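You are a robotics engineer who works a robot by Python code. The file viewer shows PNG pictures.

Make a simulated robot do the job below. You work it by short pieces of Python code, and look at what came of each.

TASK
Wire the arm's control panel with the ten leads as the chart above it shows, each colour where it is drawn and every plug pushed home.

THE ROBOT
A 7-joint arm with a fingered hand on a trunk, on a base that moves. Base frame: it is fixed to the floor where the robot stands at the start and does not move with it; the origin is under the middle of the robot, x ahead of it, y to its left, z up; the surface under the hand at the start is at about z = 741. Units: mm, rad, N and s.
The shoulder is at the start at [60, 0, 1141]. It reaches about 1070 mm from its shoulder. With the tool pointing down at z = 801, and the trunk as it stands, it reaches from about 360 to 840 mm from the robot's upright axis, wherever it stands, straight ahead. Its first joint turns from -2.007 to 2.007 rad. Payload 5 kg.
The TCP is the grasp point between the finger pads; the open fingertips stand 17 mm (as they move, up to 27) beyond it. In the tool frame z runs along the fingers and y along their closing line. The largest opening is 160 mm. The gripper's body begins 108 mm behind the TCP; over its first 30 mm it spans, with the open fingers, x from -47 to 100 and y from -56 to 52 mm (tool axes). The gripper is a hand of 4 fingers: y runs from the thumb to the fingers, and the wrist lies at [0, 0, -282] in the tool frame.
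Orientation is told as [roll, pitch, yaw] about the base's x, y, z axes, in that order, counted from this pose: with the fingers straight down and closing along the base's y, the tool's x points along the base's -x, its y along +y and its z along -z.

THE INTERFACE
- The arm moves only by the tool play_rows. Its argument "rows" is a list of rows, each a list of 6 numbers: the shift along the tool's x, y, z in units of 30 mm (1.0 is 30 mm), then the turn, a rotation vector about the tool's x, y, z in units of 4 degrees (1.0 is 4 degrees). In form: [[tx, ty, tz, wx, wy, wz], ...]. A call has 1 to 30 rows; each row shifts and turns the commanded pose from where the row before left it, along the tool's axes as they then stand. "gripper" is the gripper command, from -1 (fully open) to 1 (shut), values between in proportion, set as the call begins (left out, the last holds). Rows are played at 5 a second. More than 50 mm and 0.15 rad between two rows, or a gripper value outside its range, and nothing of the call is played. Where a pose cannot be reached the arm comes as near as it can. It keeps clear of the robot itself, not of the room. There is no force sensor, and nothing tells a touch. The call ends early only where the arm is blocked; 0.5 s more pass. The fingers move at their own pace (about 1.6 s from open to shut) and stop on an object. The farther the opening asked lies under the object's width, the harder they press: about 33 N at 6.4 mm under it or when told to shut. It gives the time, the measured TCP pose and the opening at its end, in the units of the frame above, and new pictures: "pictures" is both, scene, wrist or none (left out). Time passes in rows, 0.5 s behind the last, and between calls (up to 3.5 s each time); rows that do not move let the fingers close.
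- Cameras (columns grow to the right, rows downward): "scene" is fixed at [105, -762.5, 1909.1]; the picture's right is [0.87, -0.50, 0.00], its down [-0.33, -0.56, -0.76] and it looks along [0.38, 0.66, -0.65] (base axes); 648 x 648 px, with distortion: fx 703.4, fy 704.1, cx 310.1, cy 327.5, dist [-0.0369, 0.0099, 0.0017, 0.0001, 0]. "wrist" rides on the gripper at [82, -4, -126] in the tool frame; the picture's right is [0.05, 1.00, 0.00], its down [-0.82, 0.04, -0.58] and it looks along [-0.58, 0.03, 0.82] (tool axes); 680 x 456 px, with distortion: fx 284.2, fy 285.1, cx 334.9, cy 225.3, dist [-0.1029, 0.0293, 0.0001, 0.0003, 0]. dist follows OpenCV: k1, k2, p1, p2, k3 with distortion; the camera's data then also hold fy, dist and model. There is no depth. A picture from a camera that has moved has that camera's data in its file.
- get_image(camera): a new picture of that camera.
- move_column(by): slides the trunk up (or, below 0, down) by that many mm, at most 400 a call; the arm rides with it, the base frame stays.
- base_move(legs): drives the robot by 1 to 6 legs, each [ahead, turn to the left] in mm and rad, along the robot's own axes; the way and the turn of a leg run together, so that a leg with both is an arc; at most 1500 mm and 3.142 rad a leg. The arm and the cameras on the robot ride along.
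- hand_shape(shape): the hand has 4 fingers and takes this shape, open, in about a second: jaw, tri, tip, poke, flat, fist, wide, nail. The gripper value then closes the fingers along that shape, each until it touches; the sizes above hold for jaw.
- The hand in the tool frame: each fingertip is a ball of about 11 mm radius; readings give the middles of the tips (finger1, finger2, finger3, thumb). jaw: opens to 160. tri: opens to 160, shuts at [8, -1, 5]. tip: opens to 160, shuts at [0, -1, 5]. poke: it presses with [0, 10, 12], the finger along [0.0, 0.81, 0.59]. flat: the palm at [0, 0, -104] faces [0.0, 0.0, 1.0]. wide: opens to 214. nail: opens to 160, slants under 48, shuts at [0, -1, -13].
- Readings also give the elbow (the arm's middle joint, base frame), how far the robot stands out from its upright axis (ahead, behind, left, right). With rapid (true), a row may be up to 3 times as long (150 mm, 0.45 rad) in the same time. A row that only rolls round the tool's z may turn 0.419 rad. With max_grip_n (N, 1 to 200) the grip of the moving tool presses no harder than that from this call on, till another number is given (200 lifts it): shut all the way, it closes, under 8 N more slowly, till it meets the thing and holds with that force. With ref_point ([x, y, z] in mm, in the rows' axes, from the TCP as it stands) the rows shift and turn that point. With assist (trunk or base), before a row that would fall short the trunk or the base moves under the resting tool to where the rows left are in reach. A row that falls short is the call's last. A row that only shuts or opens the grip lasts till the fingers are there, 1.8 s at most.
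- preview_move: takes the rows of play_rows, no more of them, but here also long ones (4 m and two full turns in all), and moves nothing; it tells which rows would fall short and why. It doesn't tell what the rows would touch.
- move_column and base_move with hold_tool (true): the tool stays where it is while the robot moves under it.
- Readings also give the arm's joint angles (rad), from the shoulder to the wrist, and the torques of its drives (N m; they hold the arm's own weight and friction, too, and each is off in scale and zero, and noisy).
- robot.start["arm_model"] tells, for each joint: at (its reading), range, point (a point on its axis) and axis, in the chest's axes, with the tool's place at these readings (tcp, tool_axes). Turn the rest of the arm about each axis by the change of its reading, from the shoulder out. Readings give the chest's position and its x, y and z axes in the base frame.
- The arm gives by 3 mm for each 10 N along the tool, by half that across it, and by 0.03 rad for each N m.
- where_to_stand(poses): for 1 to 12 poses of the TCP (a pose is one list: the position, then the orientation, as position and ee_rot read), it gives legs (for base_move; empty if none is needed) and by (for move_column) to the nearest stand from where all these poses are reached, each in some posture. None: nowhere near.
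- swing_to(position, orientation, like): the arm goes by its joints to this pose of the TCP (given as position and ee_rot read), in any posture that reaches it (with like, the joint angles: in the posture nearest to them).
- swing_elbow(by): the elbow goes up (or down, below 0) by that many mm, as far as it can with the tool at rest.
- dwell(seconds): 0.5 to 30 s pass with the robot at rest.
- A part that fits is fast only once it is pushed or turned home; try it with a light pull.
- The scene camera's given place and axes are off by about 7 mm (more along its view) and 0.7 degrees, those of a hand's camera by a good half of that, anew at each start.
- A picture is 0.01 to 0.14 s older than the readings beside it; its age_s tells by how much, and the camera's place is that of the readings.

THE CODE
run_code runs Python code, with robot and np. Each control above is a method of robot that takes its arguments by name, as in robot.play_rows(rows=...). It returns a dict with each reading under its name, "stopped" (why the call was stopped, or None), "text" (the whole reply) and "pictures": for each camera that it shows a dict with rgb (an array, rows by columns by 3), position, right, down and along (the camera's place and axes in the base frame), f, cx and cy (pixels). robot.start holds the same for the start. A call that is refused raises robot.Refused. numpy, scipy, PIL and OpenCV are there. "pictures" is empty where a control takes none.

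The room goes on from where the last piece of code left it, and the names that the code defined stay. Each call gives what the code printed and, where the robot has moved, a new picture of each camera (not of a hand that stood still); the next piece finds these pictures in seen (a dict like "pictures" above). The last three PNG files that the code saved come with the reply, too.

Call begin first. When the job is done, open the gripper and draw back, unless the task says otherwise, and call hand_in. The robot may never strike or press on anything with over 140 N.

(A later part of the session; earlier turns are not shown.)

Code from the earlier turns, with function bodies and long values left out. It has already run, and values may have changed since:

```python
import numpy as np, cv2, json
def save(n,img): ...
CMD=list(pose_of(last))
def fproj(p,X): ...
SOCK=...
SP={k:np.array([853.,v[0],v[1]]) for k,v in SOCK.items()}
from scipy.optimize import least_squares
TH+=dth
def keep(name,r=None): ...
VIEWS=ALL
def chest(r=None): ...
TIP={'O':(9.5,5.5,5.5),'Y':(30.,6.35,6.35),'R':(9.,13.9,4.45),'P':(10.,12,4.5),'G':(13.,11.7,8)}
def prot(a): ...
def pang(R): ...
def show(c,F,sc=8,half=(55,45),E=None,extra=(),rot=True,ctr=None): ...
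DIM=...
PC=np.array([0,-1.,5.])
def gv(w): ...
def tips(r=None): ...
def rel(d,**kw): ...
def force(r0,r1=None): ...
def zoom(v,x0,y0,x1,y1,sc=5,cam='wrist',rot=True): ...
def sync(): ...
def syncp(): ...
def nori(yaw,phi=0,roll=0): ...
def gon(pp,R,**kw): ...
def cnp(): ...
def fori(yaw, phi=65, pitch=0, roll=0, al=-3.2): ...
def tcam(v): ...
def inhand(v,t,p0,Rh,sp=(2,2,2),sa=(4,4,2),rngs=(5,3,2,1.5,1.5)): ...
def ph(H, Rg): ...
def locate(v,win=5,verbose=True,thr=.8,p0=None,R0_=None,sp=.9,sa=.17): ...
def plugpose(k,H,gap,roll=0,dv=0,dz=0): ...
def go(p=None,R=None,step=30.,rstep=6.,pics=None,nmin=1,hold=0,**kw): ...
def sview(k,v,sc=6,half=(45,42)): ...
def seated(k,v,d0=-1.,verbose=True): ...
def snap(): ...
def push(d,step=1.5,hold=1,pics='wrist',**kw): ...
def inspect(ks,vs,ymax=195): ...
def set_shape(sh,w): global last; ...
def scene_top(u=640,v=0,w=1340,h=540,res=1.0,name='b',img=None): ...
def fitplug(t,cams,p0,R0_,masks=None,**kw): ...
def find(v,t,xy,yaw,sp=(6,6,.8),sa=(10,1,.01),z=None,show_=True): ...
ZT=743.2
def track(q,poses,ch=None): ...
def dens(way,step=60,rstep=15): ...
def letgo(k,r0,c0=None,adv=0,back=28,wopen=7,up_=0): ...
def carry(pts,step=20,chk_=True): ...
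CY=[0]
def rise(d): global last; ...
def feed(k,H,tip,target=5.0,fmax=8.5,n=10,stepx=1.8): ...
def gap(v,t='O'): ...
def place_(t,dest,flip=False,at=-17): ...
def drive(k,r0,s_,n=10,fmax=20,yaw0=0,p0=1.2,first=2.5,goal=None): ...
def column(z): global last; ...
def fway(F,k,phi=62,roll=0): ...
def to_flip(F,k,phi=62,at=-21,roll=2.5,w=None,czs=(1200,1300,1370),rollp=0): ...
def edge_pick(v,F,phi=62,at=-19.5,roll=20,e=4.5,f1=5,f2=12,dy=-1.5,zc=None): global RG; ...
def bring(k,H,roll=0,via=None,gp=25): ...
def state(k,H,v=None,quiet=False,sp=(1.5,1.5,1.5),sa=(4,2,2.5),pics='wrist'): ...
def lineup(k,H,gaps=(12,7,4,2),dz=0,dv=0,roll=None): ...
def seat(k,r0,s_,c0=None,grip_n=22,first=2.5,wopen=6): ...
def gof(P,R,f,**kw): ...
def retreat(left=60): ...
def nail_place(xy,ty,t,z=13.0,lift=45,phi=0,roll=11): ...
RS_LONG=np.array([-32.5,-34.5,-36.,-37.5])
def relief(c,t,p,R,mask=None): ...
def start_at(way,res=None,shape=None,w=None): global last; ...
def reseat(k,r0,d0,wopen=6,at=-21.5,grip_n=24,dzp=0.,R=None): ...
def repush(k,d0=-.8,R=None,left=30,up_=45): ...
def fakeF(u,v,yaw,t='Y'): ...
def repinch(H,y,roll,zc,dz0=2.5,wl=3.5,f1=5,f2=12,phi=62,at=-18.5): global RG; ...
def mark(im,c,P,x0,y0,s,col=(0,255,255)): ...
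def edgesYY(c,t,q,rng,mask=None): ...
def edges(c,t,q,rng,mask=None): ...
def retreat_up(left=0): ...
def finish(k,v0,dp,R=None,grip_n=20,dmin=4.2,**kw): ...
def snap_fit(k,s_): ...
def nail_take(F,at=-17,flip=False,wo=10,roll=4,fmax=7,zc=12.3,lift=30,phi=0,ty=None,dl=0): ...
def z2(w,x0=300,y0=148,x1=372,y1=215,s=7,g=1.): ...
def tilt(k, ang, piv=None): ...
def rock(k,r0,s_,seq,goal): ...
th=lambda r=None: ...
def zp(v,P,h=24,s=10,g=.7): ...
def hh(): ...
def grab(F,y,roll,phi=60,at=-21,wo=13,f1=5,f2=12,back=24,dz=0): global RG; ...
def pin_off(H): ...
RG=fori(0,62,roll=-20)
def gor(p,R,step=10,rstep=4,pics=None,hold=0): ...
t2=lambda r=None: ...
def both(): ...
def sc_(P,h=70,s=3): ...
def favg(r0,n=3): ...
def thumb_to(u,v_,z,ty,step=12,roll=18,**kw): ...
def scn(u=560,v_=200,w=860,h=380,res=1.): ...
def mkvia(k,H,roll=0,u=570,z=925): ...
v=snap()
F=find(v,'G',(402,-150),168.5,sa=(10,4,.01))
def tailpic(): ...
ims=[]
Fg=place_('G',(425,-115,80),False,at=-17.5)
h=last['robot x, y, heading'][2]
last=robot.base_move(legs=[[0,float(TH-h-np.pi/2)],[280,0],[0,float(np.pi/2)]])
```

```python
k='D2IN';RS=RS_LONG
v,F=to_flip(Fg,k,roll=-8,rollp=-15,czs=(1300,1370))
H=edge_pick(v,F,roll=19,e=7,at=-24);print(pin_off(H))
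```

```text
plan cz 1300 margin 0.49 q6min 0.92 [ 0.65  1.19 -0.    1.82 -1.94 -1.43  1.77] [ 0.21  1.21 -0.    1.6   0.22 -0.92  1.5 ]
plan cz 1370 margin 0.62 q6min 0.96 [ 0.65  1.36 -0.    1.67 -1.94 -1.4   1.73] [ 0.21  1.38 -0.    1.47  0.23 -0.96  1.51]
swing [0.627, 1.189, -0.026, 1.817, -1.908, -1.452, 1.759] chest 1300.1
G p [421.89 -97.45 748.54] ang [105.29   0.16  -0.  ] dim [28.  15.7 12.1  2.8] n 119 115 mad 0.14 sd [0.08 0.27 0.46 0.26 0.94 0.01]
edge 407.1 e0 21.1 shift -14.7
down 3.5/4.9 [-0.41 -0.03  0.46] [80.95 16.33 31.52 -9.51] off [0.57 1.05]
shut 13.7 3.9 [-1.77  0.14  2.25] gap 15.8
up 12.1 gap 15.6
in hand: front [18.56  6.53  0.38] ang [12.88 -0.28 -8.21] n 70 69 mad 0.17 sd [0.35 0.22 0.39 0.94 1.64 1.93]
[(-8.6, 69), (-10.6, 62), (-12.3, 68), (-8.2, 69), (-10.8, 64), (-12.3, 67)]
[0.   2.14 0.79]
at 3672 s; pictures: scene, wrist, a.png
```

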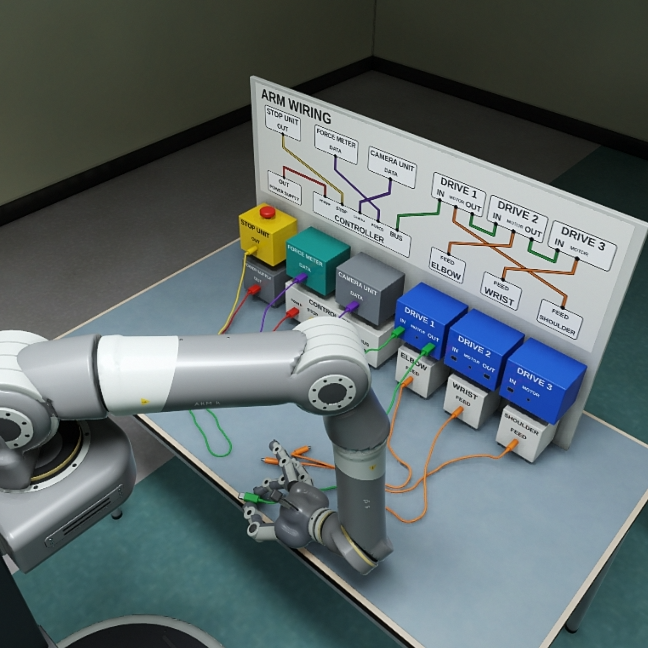

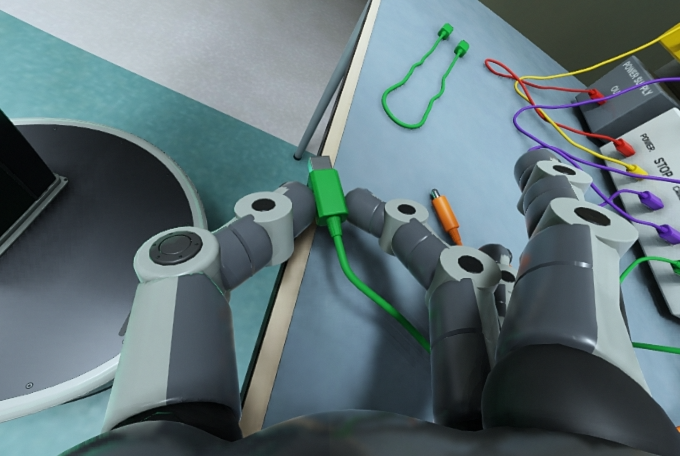

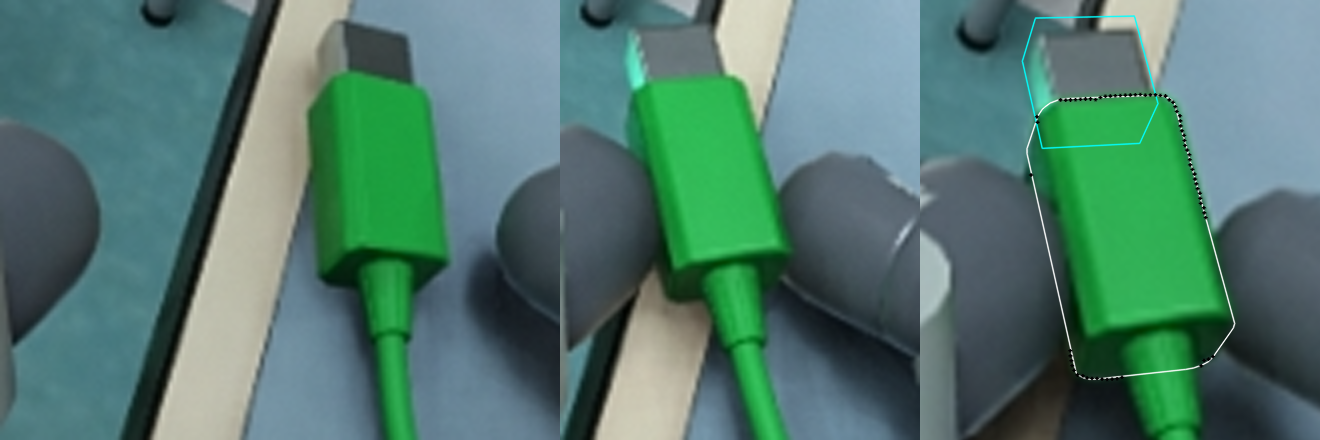

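```python
def bring2(k,H,roll=0,dv=-25,u=570,z=925):
    t=H['t'];via=mkvia(k,H,roll,u,z);gs=[]
    syncp();rel([0,0,60],step=12)
    for p,R in via:
        go(p+[0,dv,0],R,step=18,rstep=4.5,pics='wrist');w=keep('m');gs.append(gap(w,t))
        if gs[-1]<2: print(gs);raise RuntimeError('lost')
    go(pics='wrist');w=keep('m');H=inhand(w,t,H['p'],H['R'],sp=(2,2,1.5),sa=(6,3,.1 if t in 'OY' else 6),rngs=(5,3,2,1.5,1.5));ph(H,RG)
    p1,R1=plugpose(k,H,25,roll)
    go(p1+[-70,dv,14],R1,step=18,rstep=4);go(p1+[-12,dv*.8,4],R1,step=12);go(p1,R1,step=6,hold=1,pics='both');w=keep('m')
    print('gaps',np.round(gs+[gap(w,t)],1),'hand',pang(R1@fori(0,62).T),last['joint angles'])
    return H
H=bring2(k,H)
```

```text
margin 0.26 q6 0.83 [ 0.12  1.19 -0.    1.57  0.56 -0.83  1.4 ]
in hand: front [19.5   5.02  0.13] ang [ 10.91   0.1  -13.35] n 84 73 mad 0.17 sd [0.33 0.19 0.36 0.92 2.33 2.08]
gaps [15.7 15.3 15.2] hand [-10.6   -2.6   -5.91] [0.716, 1.323, 0.656, 1.728, 0.456, -1.023, 0.916]
at 3684 s; pictures: scene, wrist
```

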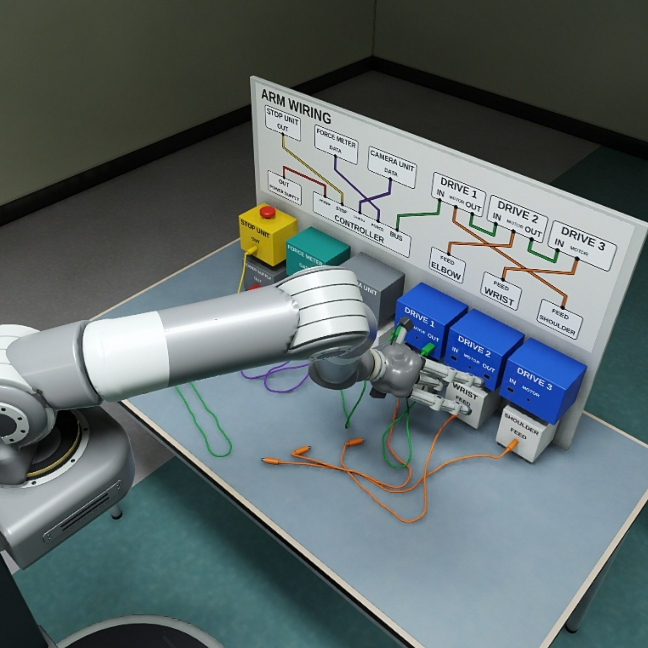

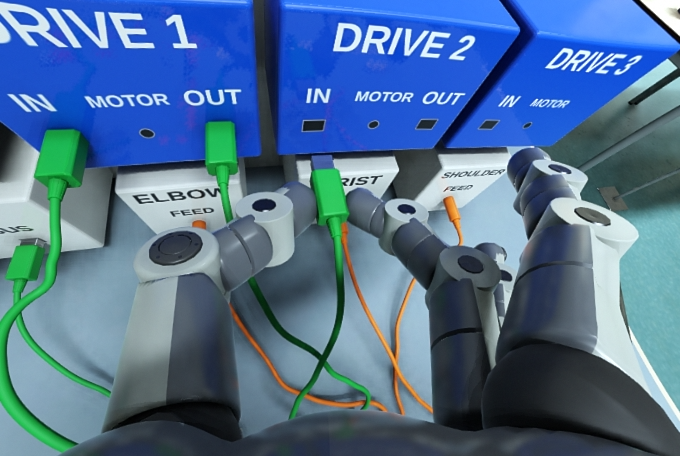

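```python
w=VIEWS[-1];c=tcam(w)
def bp(c,px,x):
    def f(yz): return fproj(c,np.r_[x,yz])-np.array(px,float)
    return np.r_[x,least_squares(f,[0,-20.]).x]
for nm,px in (('thumbIP',(263,206)),('thumbIP edge',(237,206)),('thumbMP',(176,246)),('thumbMP edge',(134,246)),('f2a',(406,208)),('f2b',(468,264))):
    print(nm,[np.round(bp(c,px,x),1) for x in (11,14)])
print(last['fingertips'])
K1=np.r_[0,bp(c,(263,206),11.5)[1:]];K2=np.r_[0,bp(c,(176,246),14)[1:]]
pf_,Rf=plugpose(k,H,-12)
for K in (np.array(last['fingertips'][3]),K1,K2): print(np.round(pf_+Rf@K-SP[k],1))
save('a',zoom(w,110,110,400,300,4,rot=False))
```

```text
thumbIP [array([ 11. , -33.2, -16. ]), array([ 14. , -31.9, -20.7])]
thumbIP edge [array([ 11. , -44.8, -17. ]), array([ 14. , -43.1, -21.7])]
thumbMP [array([ 11. , -59.7, -46.5]), array([ 14. , -57.4, -50. ])]
thumbMP edge [array([ 11. , -75.5, -47.9]), array([ 14. , -72.4, -51.3])]
f2a [array([ 11. ,  33.6, -11.2]), array([ 14. ,  31.9, -16.2])]
f2b [array([ 11. ,  49.8, -49. ]), array([ 14. ,  47.4, -52.4])]
[[29.3, 97.7, 3.0], [1.3, 14.0, 5.4], [-30.0, 96.7, 3.3], [-0.1, -21.0, 3.9]]
[-16.6  18.4  -2.5]
[-30.9  35.3   6.3]
[-52.8  67.5  19.7]
at 3684 s; pictures: a.png
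```

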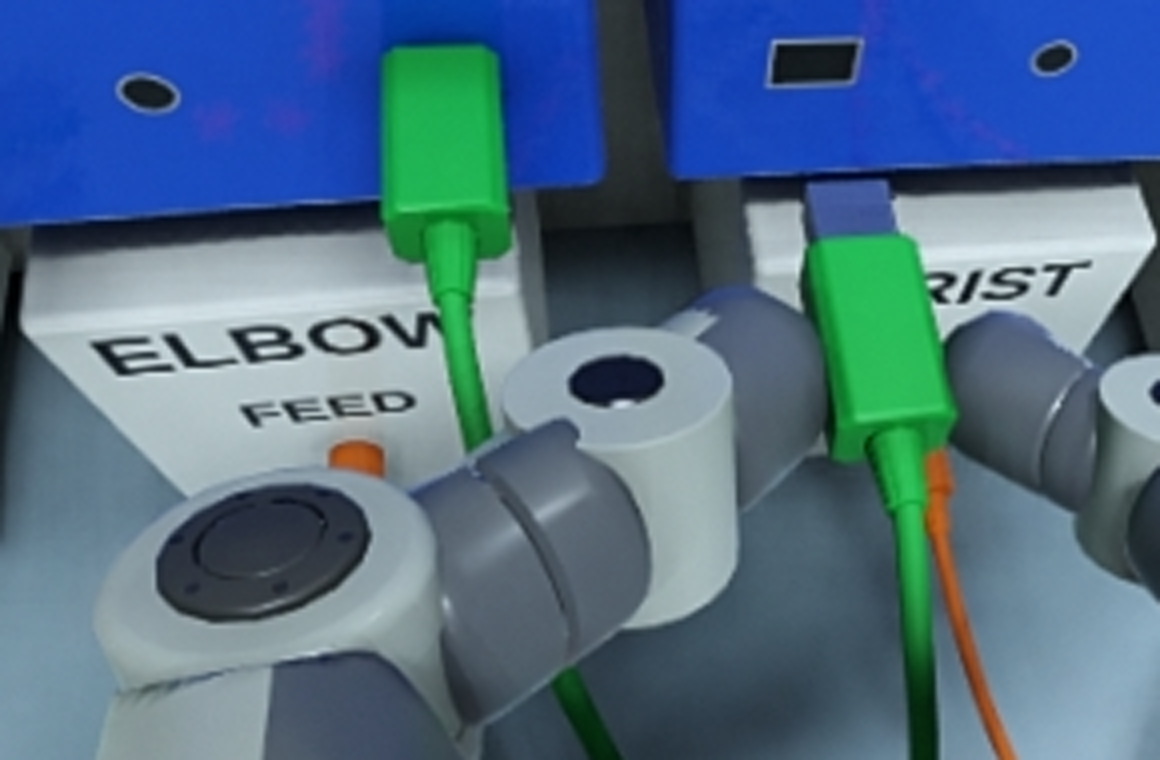

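```python
v0,H1,tip,Rw=lineup(k,H)
print('f1clear %.1f'%(SP[k][0]-tips()[0,0]-11),'hand',pang(CMD[1]@fori(0,62).T),'gap %.1f'%gap(v0,'G'))
assert abs(tip[1])<1 and abs(tip[2])<1.3
dp,f0=feed(k,H1,tip,target=7.5,fmax=10,n=12)
```

```text
tip [-24.77  -0.25   0.47] ang [-0.74 -0.2  -0.66] | hand [19.52  4.69 -0.05] [ 10.33   0.2  -13.86] inl 73 4 marks 20
tip [-4.25  0.78 -0.63] ang [-0.14 -0.29  0.63] | hand [19.53  4.56 -0.06] [  9.8   -0.43 -15.39] inl 73 4 marks 15
tip [-1.54 -0.37  0.46] ang [-0.16 -0.23  0.55] | hand [19.35  4.69  0.15] [  9.77  -0.47 -15.48] inl 74 4 marks 14
f1clear 30.7 hand [-9.73 -2.72 -3.08] gap 15.2
F, Fv, depth, v, z, yaw, pitch, open, f1clear
[[-0.7  0.3 -0.6  0.3 -0.1 -0.2 -0.7 12.1 29.9]
 [ 0.7 -0.1  1.4 -0.5 -0.1 -0.3 -0.7 12.1 28.9]
 [-1.7  0.2  2.2 -0.5  0.1 -0.9 -0.5 12.5 27.1]
 [-3.4  0.5  3.1 -0.4  0.1 -2.3 -0.8 13.1 22.8]
 [-4.5  0.9  3.9 -0.6  0.4 -2.3 -0.5 13.  23.6]
 [-4.   1.7  5.9 -0.6  0.1 -1.4 -0.7 13.  20.2]
 [-5.2  1.8  6.5 -0.6  0.  -1.2 -0.4 13.  19. ]
 [-7.7  2.8  7.1 -0.7  0.1 -0.4 -0.2 13.1 17.2]
 [-9.9  2.9  8.2 -0.6  0.1 -0.2 -0.5 13.5 15.6]]
at 3695 s; pictures: scene, wrist, a.png, b.png
```

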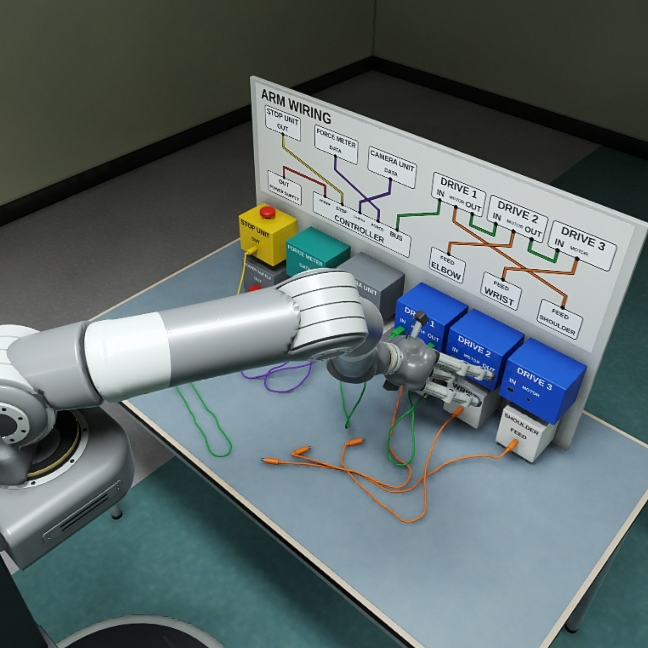

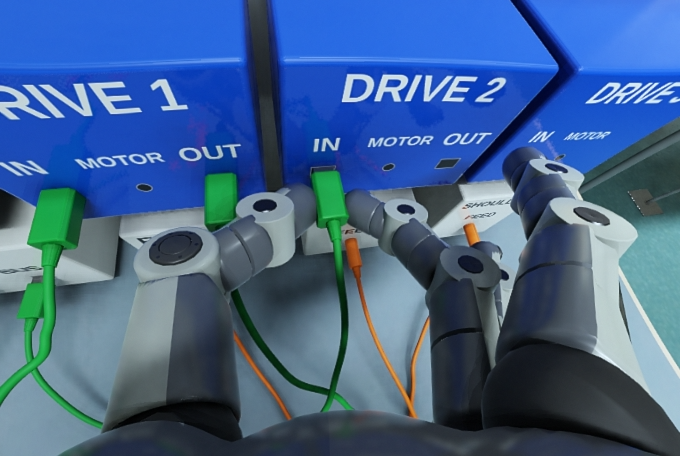

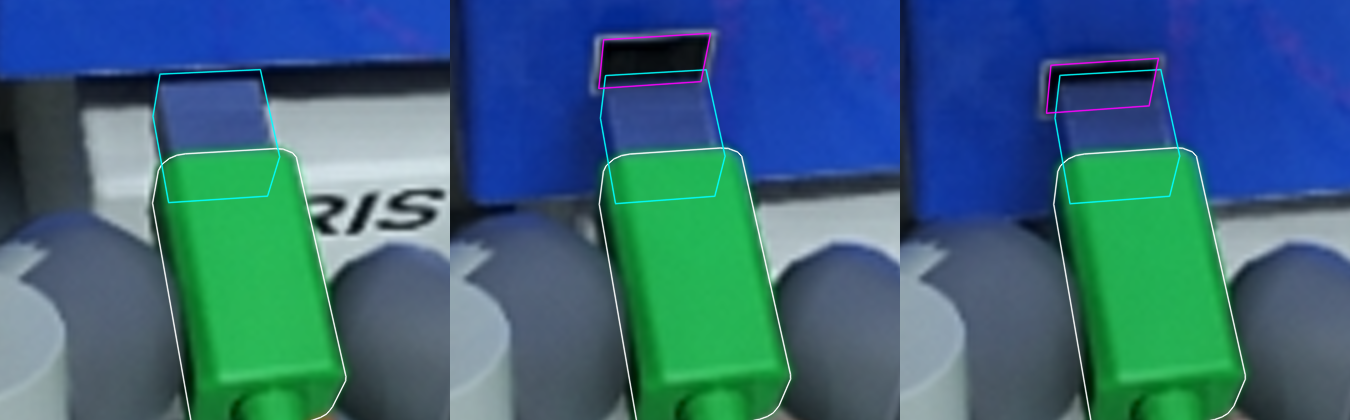

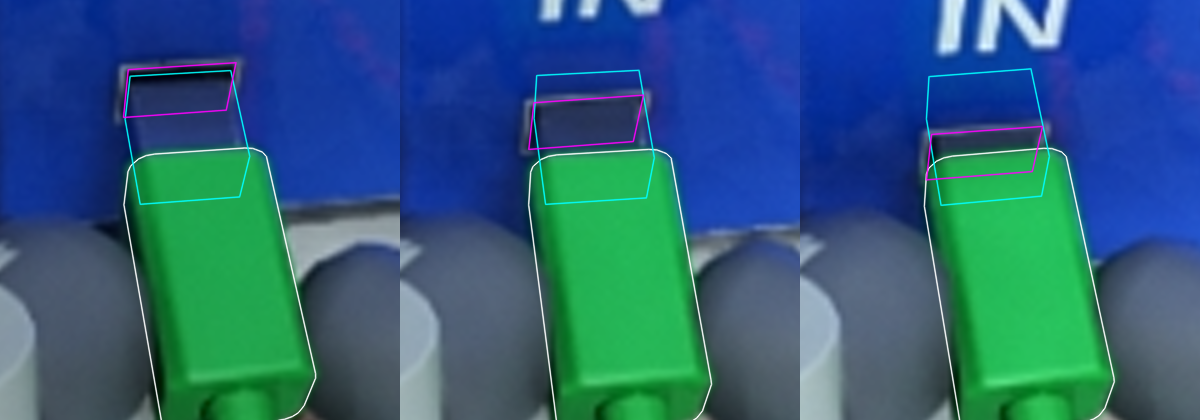

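```python
push([-1,1.5,0],step=3,pics=None)
r1,c0=reseat(k,v0['r'],dp-12,wopen=5,at=-23,R=fori(-3.5,62,roll=3))
```

```text
D2IN seat [-3.87 -0.27  0.18] ang [0.99 0.12 1.16] inl 114 marks 14 | pinch [-25.08  -2.87   0.  ]
F(3) seat yaw pitch pinch inl
[[ -6.7   1.6  -0.9  -3.9   0.3   1.  -24.7  74. ]
 [ -8.6   1.4   1.   -0.9   0.4   1.1 -21.9  74. ]
 [-11.6   0.2   0.6   0.4   0.1   0.9 -20.2  75. ]
 [-12.9  -0.   -1.4   0.3   0.    0.8 -19.6  78. ]
 [-21.    0.1   0.7   0.4   0.    0.7 -18.7  75. ]]
f1clear 4.8 gap 14.0
eased [-3.4   2.39  0.54]
D2IN seat [ 0.32 -0.24  0.21] ang [0.41 0.49 1.25] inl 104 marks 13 | pinch [-23.74  -0.46  -0.42]
at 3712 s; pictures: scene, wrist, c.png
```

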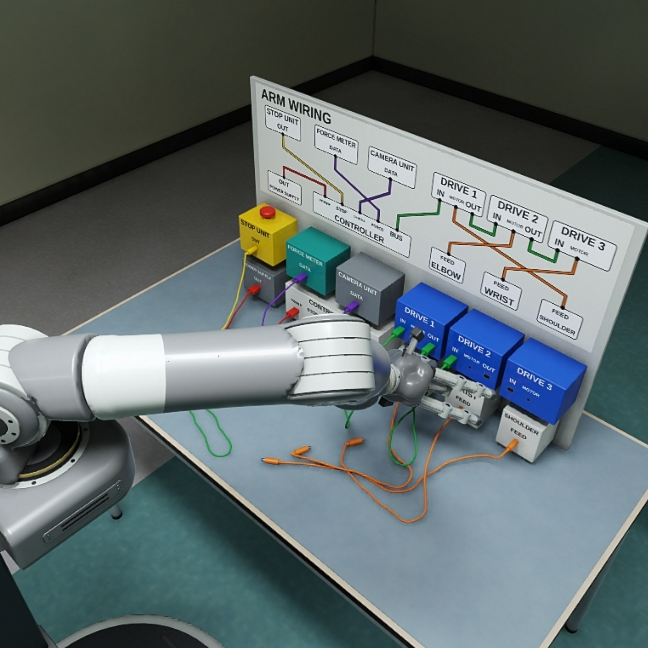

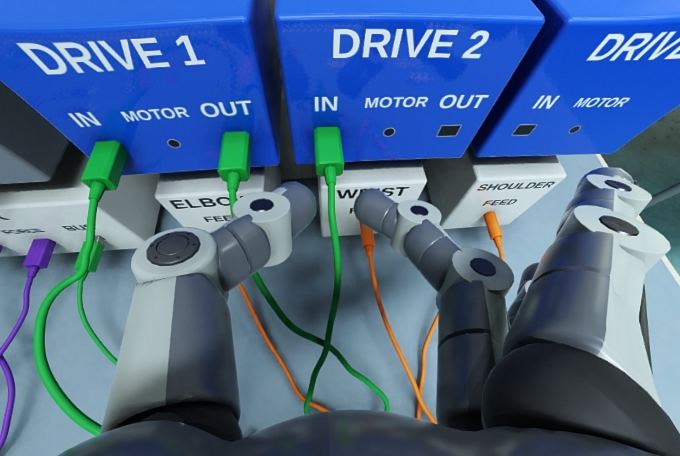

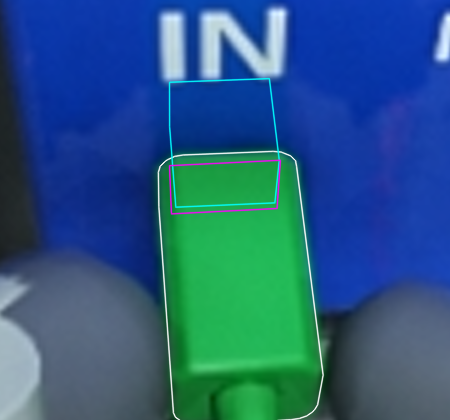

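```python
retreat_up()
vs=[]
for P,R in [((720,-90,985),fori(10,42)),((725,-20,985),fori(0,35)),((720,60,985),fori(-8,38))]:
    go(np.array(P,float),R,step=18,hold=1);vs.append(snap())
inspect(['CBUS','CFORCE','CCAM','CU','D1IN','D1OUT'],vs)
save('b',np.vstack([w['wrist']['rgb'] for w in vs[:2]]))
```

```text
CBUS not seen
CFORCE not seen
CCAM not seen
CU not seen
D1IN not seen
D1OUT not seen
at 3722 s; pictures: scene, wrist, b.png
```

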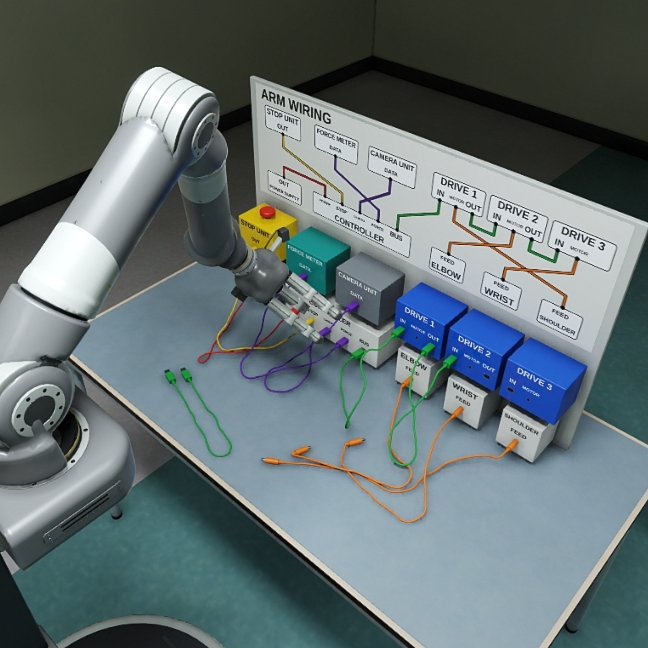

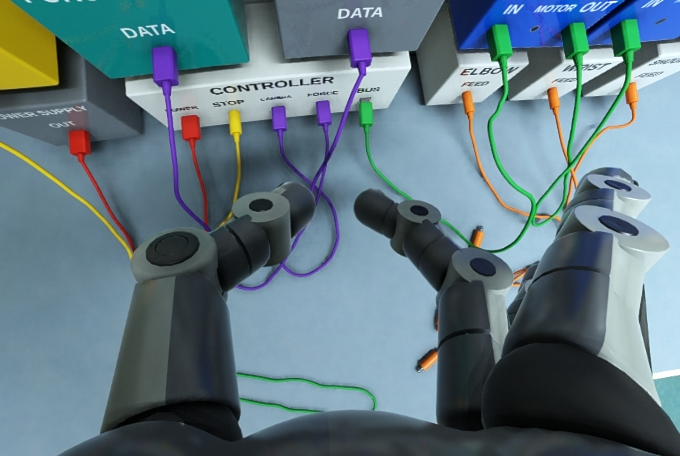

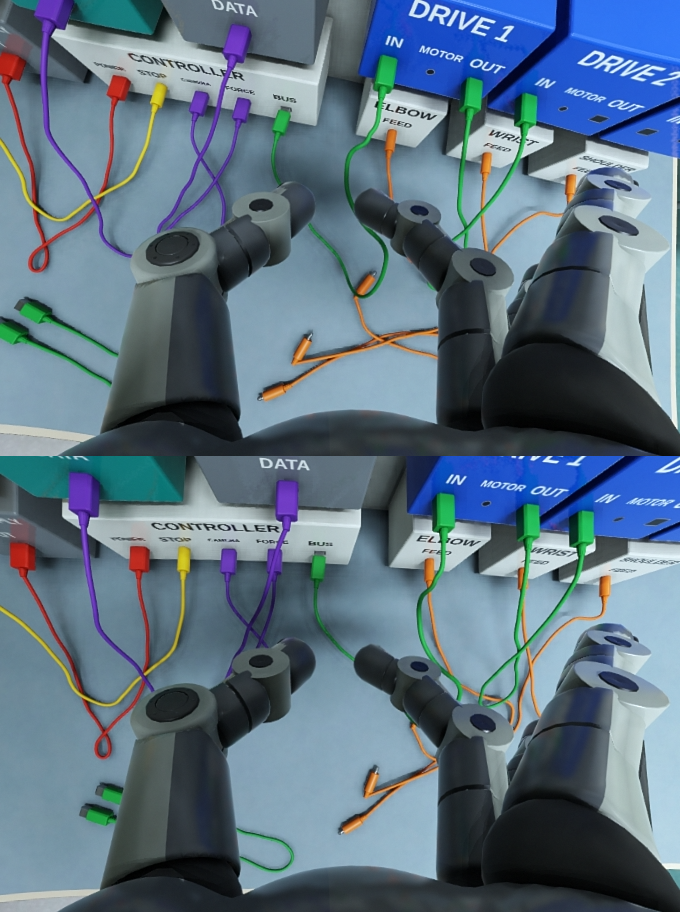

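```python
def inspect(ks,vs,ymax=195,dmax=420,d0s=(-1,)):
    out={};ims=[]
    for v in vs:
        if 'ln' not in v: locate(v,verbose=False)
    for k in ks:
        t=SOCK[k][2];cams=[]
        for v in vs:
            if v.get('ln',0)<3: continue
            q=fproj(v['cam'],SP[k]+np.array([[0,0,0],[-28,0,0]]))
            if (q<12).any() or (q[:,0]>560).any() or (q[:,1]>ymax).any() or np.linalg.norm(v['cam']['position']-SP[k])>dmax: continue
            cams.append(v['cam'])
        if not cams: print(k,'not seen');continue
        F=max([fitplug(t,cams,SP[k]+[d,0,0],np.eye(3),sp=(4,.4,.4),sa=(3,3,2),rngs=(4,3,2,1.5)) for d in d0s],key=lambda F:F['inl'])
        print(k,'seat',F['p']-SP[k],'ang',pang(F['R']),'views',len(cams),'inl',F['inl'],'/',F['n'],'sd %.2f'%F['sd'][0]);out[k]=F
        ims+=[show(c,F,6,(34,30),rot=False) for c in cams]
    return out,ims
o,ims=inspect(['CBUS','CFORCE','CCAM','CSTOP','CU','D1IN','D1OUT','ELB'],vs,d0s=(-1,-6));save('a',np.hstack(ims[:3]))
```

```text
CBUS seat [-6.66  0.61  0.27] ang [-4.61 -0.57  0.55] views 3 inl 182 / 199 sd 0.15
CFORCE seat [-0.21 -0.    0.01] ang [ 0.23 -1.28 -0.27] views 3 inl 190 / 197 sd 0.16
CCAM seat [-1.66  0.35 -0.05] ang [-1.74  0.76  2.09] views 2 inl 137 / 141 sd 0.19
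CSTOP seat [-0.41  0.19 -0.1 ] ang [ 0.09 -0.09  0.03] views 2 inl 130 / 132 sd 0.20
CU seat [ 0.02 -0.23  0.07] ang [ 0.11 -0.15  0.39] views 3 inl 288 / 317 sd 0.09
D1IN seat [ 0.53 -0.64 -0.35] ang [-0.25 -1.64 -0.53] views 3 inl 269 / 291 sd 0.10
D1OUT seat [ 0.25 -0.25  0.  ] ang [ 0.15 -0.87  0.51] views 2 inl 162 / 177 sd 0.17
ELB seat [-0.08 -0.18 -0.08] ang [ 0.25  2.83 -0.  ] views 2 inl 115 / 118 sd 0.24
at 3722 s; pictures: a.png
```

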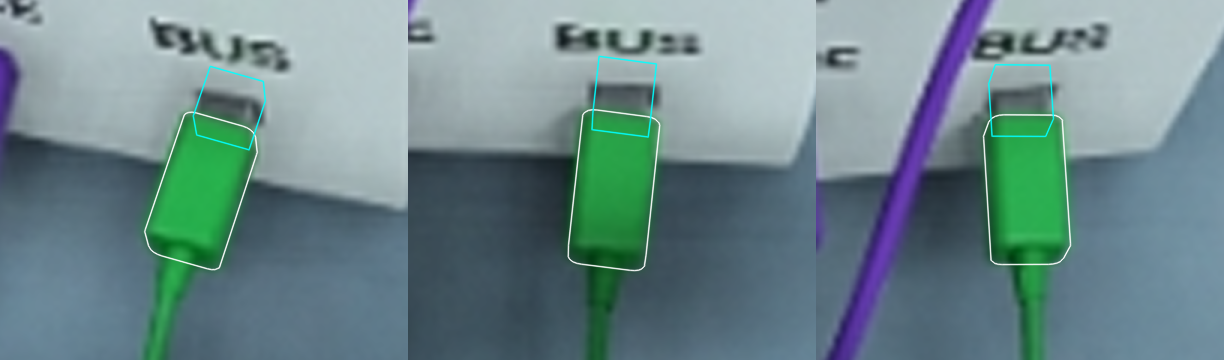

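```python
k='CBUS';RS=RS_LONG;R=fori(-2,58,roll=-4)
set_shape('tip',DIM['G'][1]+9)
S=SP[k]
way=[(np.array([660,-25,960.])-fori(0,45)@PC,fori(0,45)),(S+[-210,-12,90]-R@PC,R),(S+[-120,-12,35]-R@PC,R),(S+[-62,-4,8]-R@PC,R)]
mg,s6,qs=track(np.array(last['joint angles']),dens([(CMD[0],CMD[1])]+way),chest());print(mg,s6)
ims=[]
for i,(p,R_) in enumerate(way):
    go(p,R_,step=15 if i<2 else 8,pics='wrist');ims.append(keep('m')['wrist']['rgb'])
save('a',np.hstack(ims[1:3]))
```

```text
0.3255227148889994 0.4344316220645866
at 3732 s; pictures: scene, wrist, a.png
```

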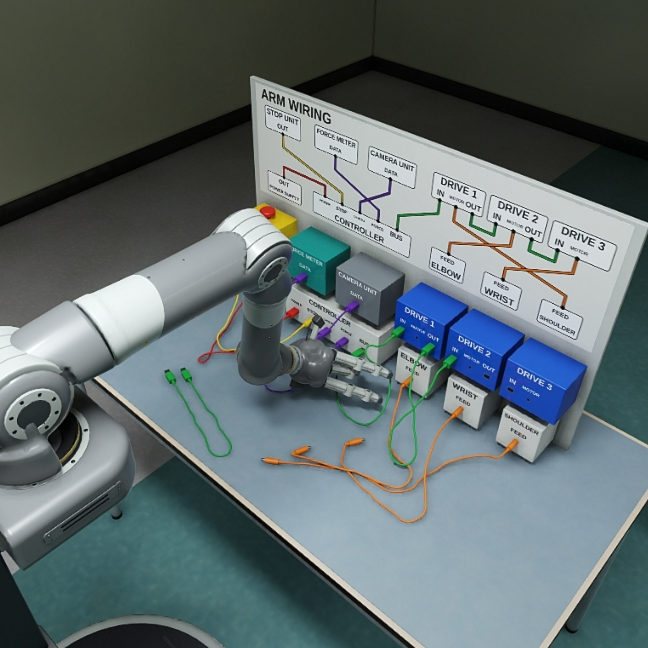

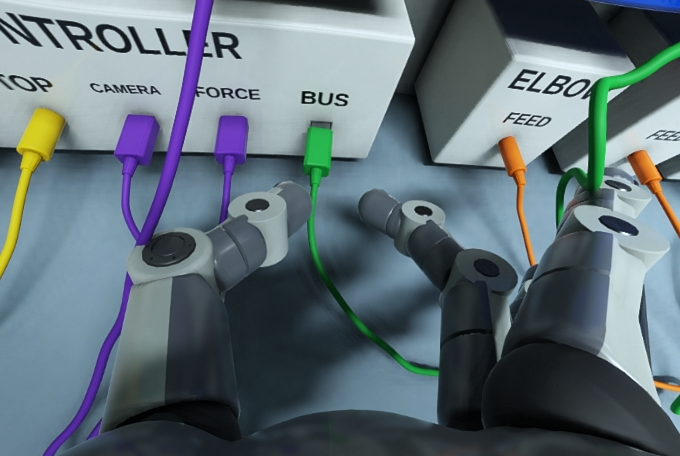

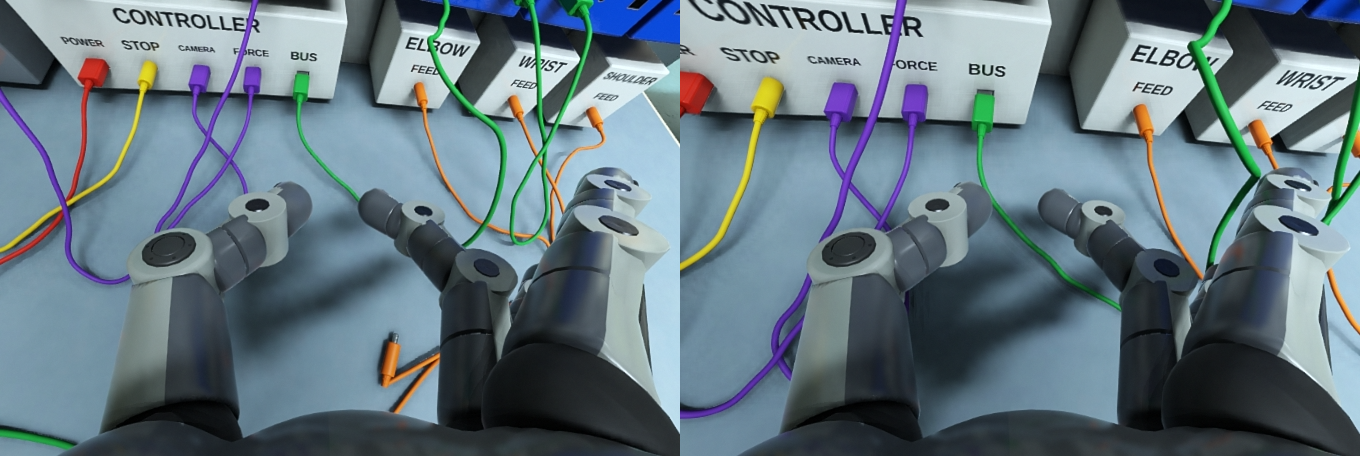

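```python
def regrip2(k,d0,at=-21.5,grip_n=22,dzp=0.0,under=6.5):
    t=SOCK[k][2];v=snap();F=seated(k,v,d0=d0)
    def tgt(F,v):
        a=pang(F['R']);return F['p']+at*(prot([.7*a[0],.7*a[1],0])[:,0])+[0,0,dzp]-(v['lp']+v['lR']@PC)
    d=tgt(F,v)
    if d[0]>16: push([d[0]-14,d[1],d[2]*.7],step=5,hold=1,pics=None);v=snap();F=seated(k,v,d0=(F['p']-SP[k])[0],verbose=False);d=tgt(F,v)
    if np.linalg.norm(d)>6: push(d-[2,0,0],step=4,hold=1,pics=None);v=snap();F=seated(k,v,d0=(F['p']-SP[k])[0],verbose=False);d=tgt(F,v)
    push(d,step=3,hold=1,pics=None);r0=last
    push(0,hold=6,pics=None,gripper=gv(DIM[t][1]-under),max_grip_n=grip_n);print('grip',last['opening'],last['fingertips'],force(r0))
    return r0,F
r1,F=regrip2(k,-6.7,at=-21.5,dzp=.5);c0=CMD[0].copy()
v,f,s_=drive(k,r1,(F['p']-SP[k])[0],first=4,n=14,p0=.5)
print('f1clear %.1f'%(SP[k][0]-tips()[0,0]-11),'gap %.1f'%gap(v,'G'))
```

```text
CBUS seat [-6.36  0.82  0.02] ang [-5.92  0.74 -0.44] inl 127 marks 7 | pinch [-62.23  -3.79   8.54]
grip 12.6 [[31.2, 95.8, 3.8], [0.2, 15.2, 6.2], [-29.6, 95.7, 4.3], [-0.2, -17.0, 2.7]] [ 0.09 -0.56  1.24]
F(3) seat yaw pitch pinch inl
[[ -6.4   0.1   1.7  -5.7  -2.9   0.5 -25.9  75. ]
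 [ -9.5   0.9   3.3  -5.2  -1.8   0.1 -25.2  76. ]
 [ -9.4   2.4   1.5  -4.6  -0.5   0.2 -24.3  76. ]
 [-11.    2.3   4.1  -1.1  -0.2   0.3 -20.8  76. ]
 [-11.6   2.3   3.   -0.2  -0.1  -0.1 -19.6  76. ]
 [-17.3   2.4   5.5  -0.2   0.1   0.2 -19.2  73. ]
 [-23.2   1.4   7.   -0.2   0.    0.5 -18.5  75. ]]
f1clear -0.2 gap 13.5
at 3745 s; pictures: scene, wrist
```

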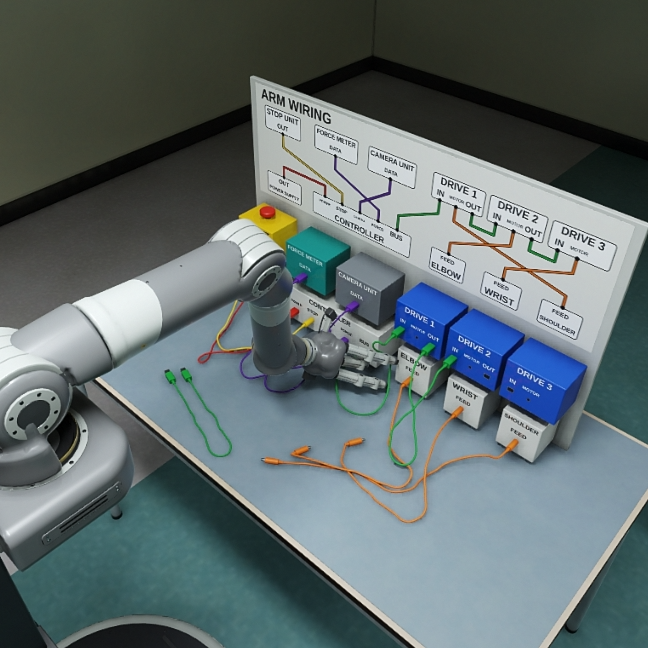

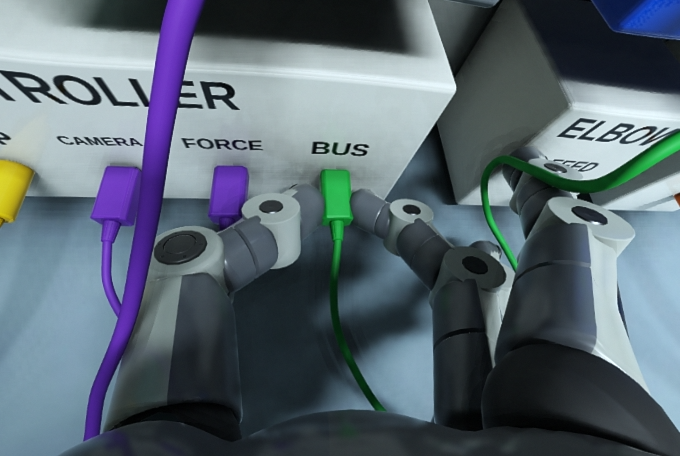

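```python
letgo(k,r1,c0,wopen=6)
ims=[snap()['wrist']['rgb']]
rel([-45,-4,6],step=6,pics='wrist');ims.append(keep('m')['wrist']['rgb'])
rel([-60,-6,25],step=8,pics='wrist');ims.append(keep('m')['wrist']['rgb'])
save('a',np.hstack(ims[:2]))
```

```text
eased [-5.05  0.6   2.18]
CBUS seat [ 0.27 -0.73 -0.07] ang [-0.14  1.61 -2.41] inl 143 marks 5 | pinch [-24.15   1.41  -0.44]
at 3755 s; pictures: scene, wrist, c.png, a.png
```

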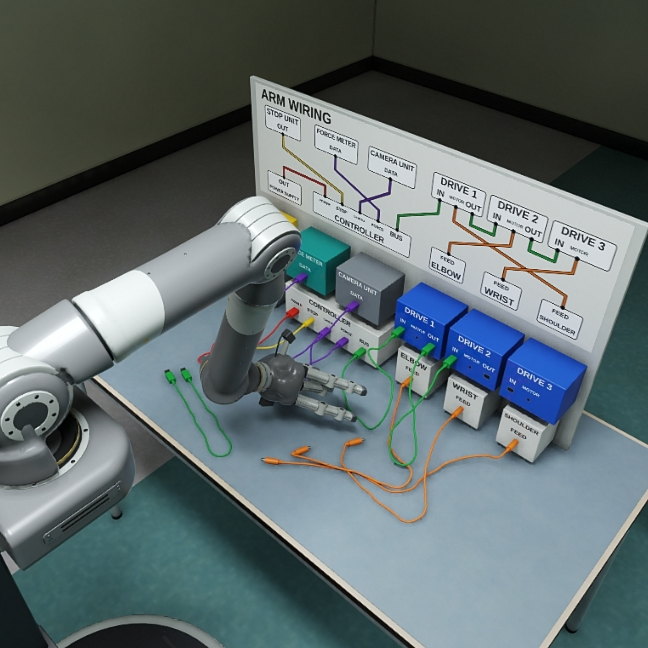

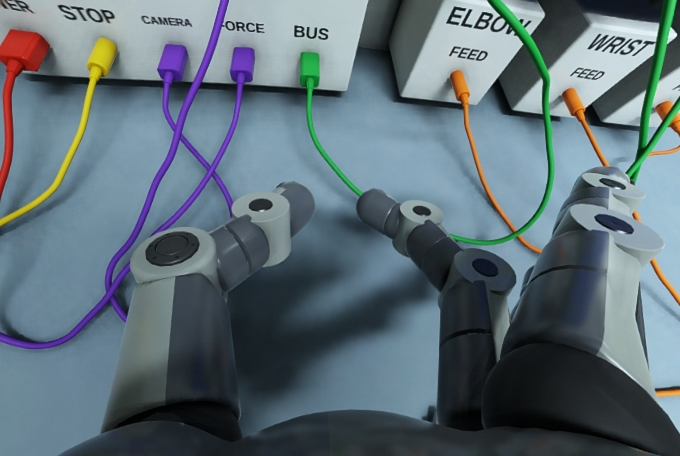

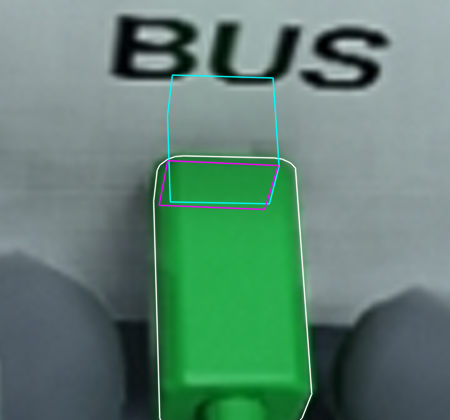

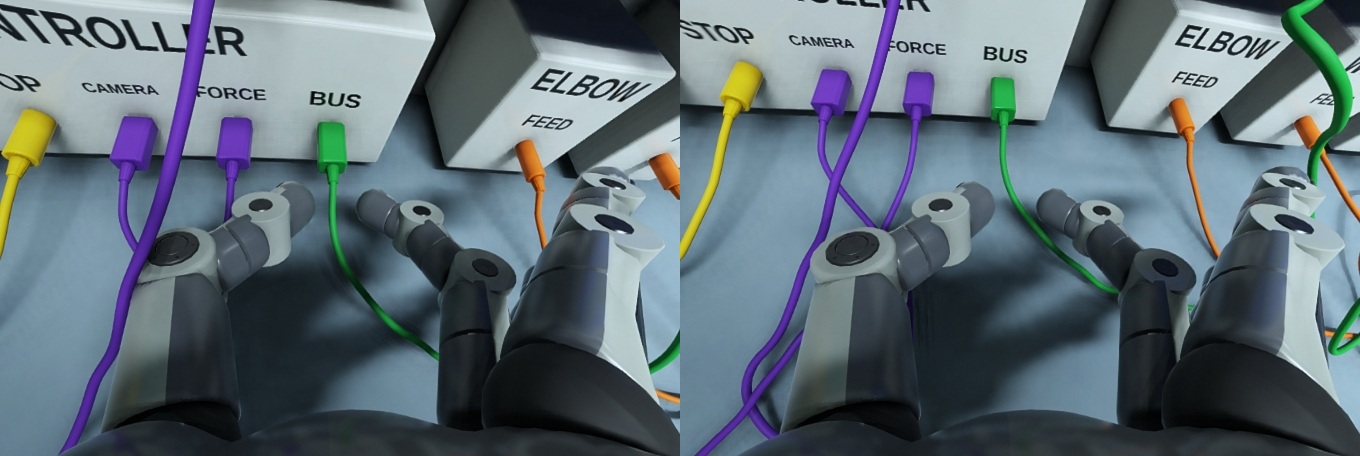

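```python
o,ims=inspect(['CBUS','CFORCE','CCAM','CSTOP'],VIEWS[-3:],d0s=(-1,))
rel([-30,0,90],step=14)
set_shape('jaw',14);print(last['fingertips'])
k='CCAM';S=SP[k];R=fori(0,50,roll=-7)
way=[(S+[-210,0,140]-R@PC,R),(S+[-105,0,50]-R@PC,R),(S+[-62,0,14]-R@PC,R)]
mg,s6,qs=track(np.array(last['joint angles']),dens([(CMD[0],CMD[1])]+way),chest());print(mg,s6)
ims=[]
for i,(p,R_) in enumerate(way):
    go(p,R_,step=15 if i<1 else 8,pics='wrist');ims.append(keep('m')['wrist']['rgb'])
save('a',np.hstack(ims[:2]))
```

```text
CBUS seat [ 0.2  -0.55  0.02] ang [-0.05  0.88 -2.15] views 3 inl 338 / 339 sd 0.20
CFORCE seat [ 0.49  0.51 -0.14] ang [0.8  0.68 3.61] views 3 inl 343 / 363 sd 0.21
CCAM seat [-1.39 -0.12  0.02] ang [-2.14  2.77 -0.56] views 3 inl 388 / 392 sd 0.14
CSTOP seat [-0.15  0.19  0.06] ang [-0.11  0.35  5.5 ] views 3 inl 366 / 371 sd 0.15
[[29.7, 16.5, 5.9], [-0.3, 16.4, 6.4], [-30.5, 17.2, 5.3], [-0.3, -17.7, 3.6]]
0.4371671368862846 0.7142807636673923
at 3770 s; pictures: scene, wrist, a.png
```

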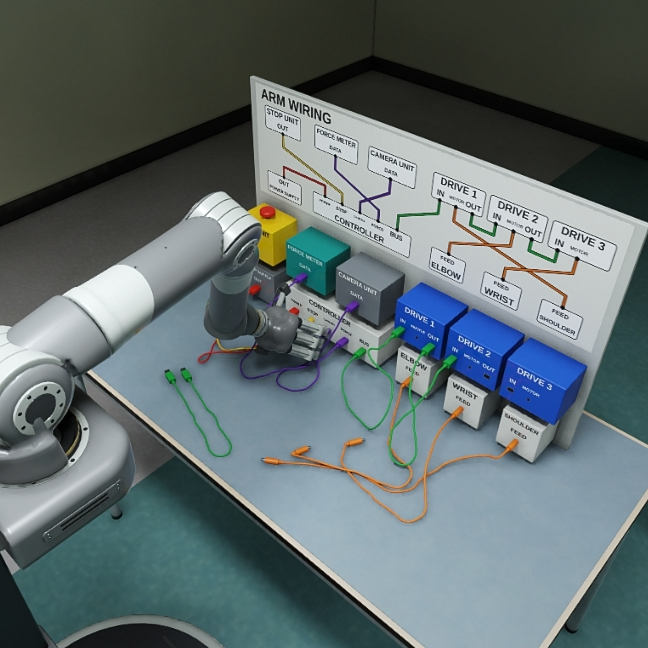

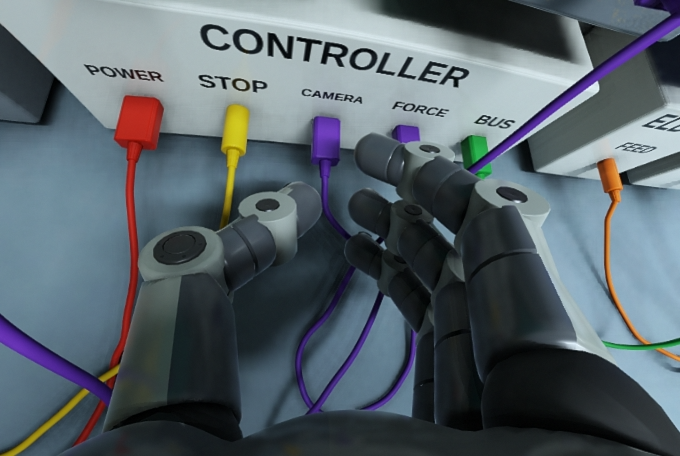

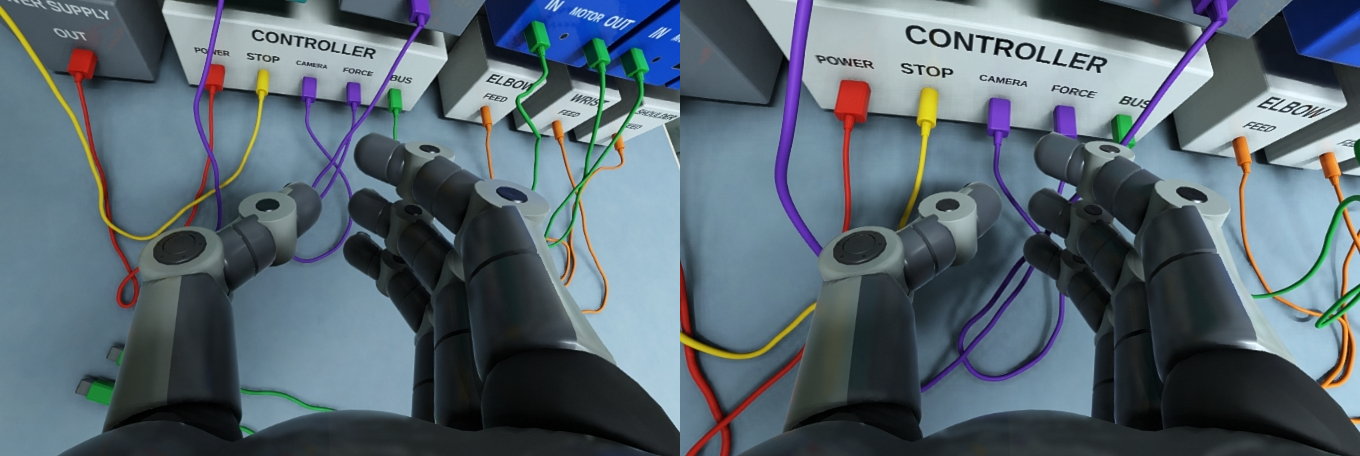

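```python
v=snap();F=seated('CCAM',v,d0=-1.5)
print(tips()-SP['CCAM'],last['opening'] if 'opening' in last else last.keys())
save('c',sview('CCAM',v,5))
print(PC,DIM,TIP)
```

```text
CCAM seat [-1.28 -0.48 -0.1 ] ang [-0.82  2.76 -1.93] inl 128 marks 9 | pinch [-63.09  -1.17  13.39]
[[-43.42 -17.29  38.46]
 [-62.69 -18.74  14.67]
 [-81.93 -22.4   -7.8 ]
 [-63.04  18.1   10.31]] 14.3
[ 0. -1.  5.] {'O': [27.9, 12, 12, 0.7], 'Y': [28.0, 13.8, 13.8, 0.8], 'R': [27.9, 19.8, 11.2, 2.3], 'P': [27.9, 16.6, 11.2, 2.2], 'G': [28.0, 15.7, 12.1, 2.8]} {'O': (10.0, 5.5, 5.5), 'Y': (30.0, 6.35, 6.35), 'R': (8.0, 13.9, 4.45), 'P': (8.0, 12, 4.5), 'G': (12.0, 11.7, 8)}
at 3770 s; pictures: scene, wrist, c.png
```

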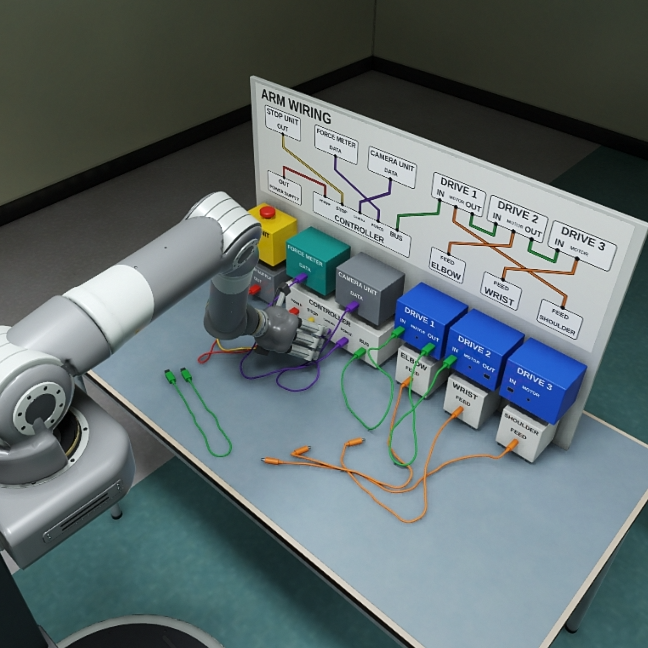

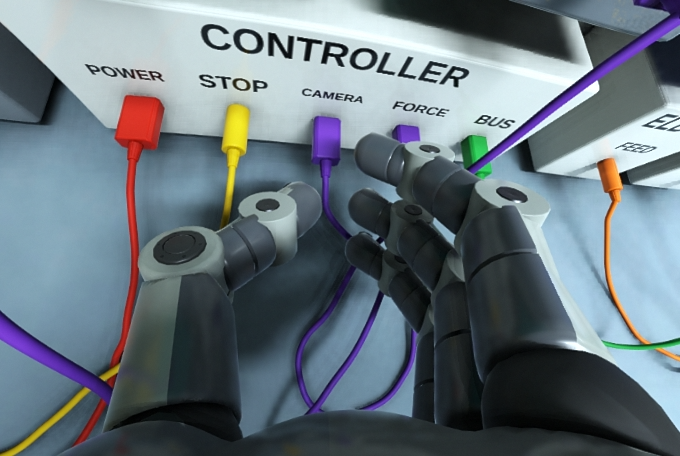

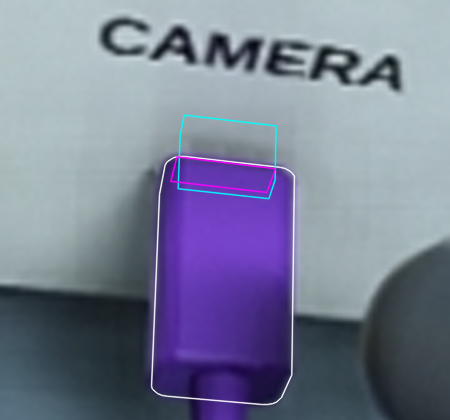

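```python
k='CCAM'
pw=v['lp']+v['lR']@PC-SP[k]
v=push(np.array([-46,0,1.])-pw,step=5,hold=2);F=seated(k,v,d0=-1.3)
pw=v['lp']+v['lR']@PC-SP[k]
v=push(np.array([-43,0,-1.])-pw,step=3,hold=3,gripper=gv(8),max_grip_n=8);F=seated(k,v,d0=-1.3)
print(tips()-SP[k],last['opening']);r0=last
save('c',sview(k,v,5))
```

```text
CCAM seat [-1.1  -0.61 -0.19] ang [-0.21  3.54 -3.25] inl 127 marks 9 | pinch [-46.     0.49   1.03]
CCAM seat [-1.24 -0.98 -0.1 ] ang [ 1.03  3.32 -2.77] inl 86 marks 9 | pinch [-42.82  -0.33  -0.52]
[[-25.62 -12.14  23.5 ]
 [-44.06 -13.57   0.08]
 [-63.05 -16.97 -21.99]
 [-44.45  14.37  -2.25]] 7.2
at 3773 s; pictures: scene, wrist, c.png
```

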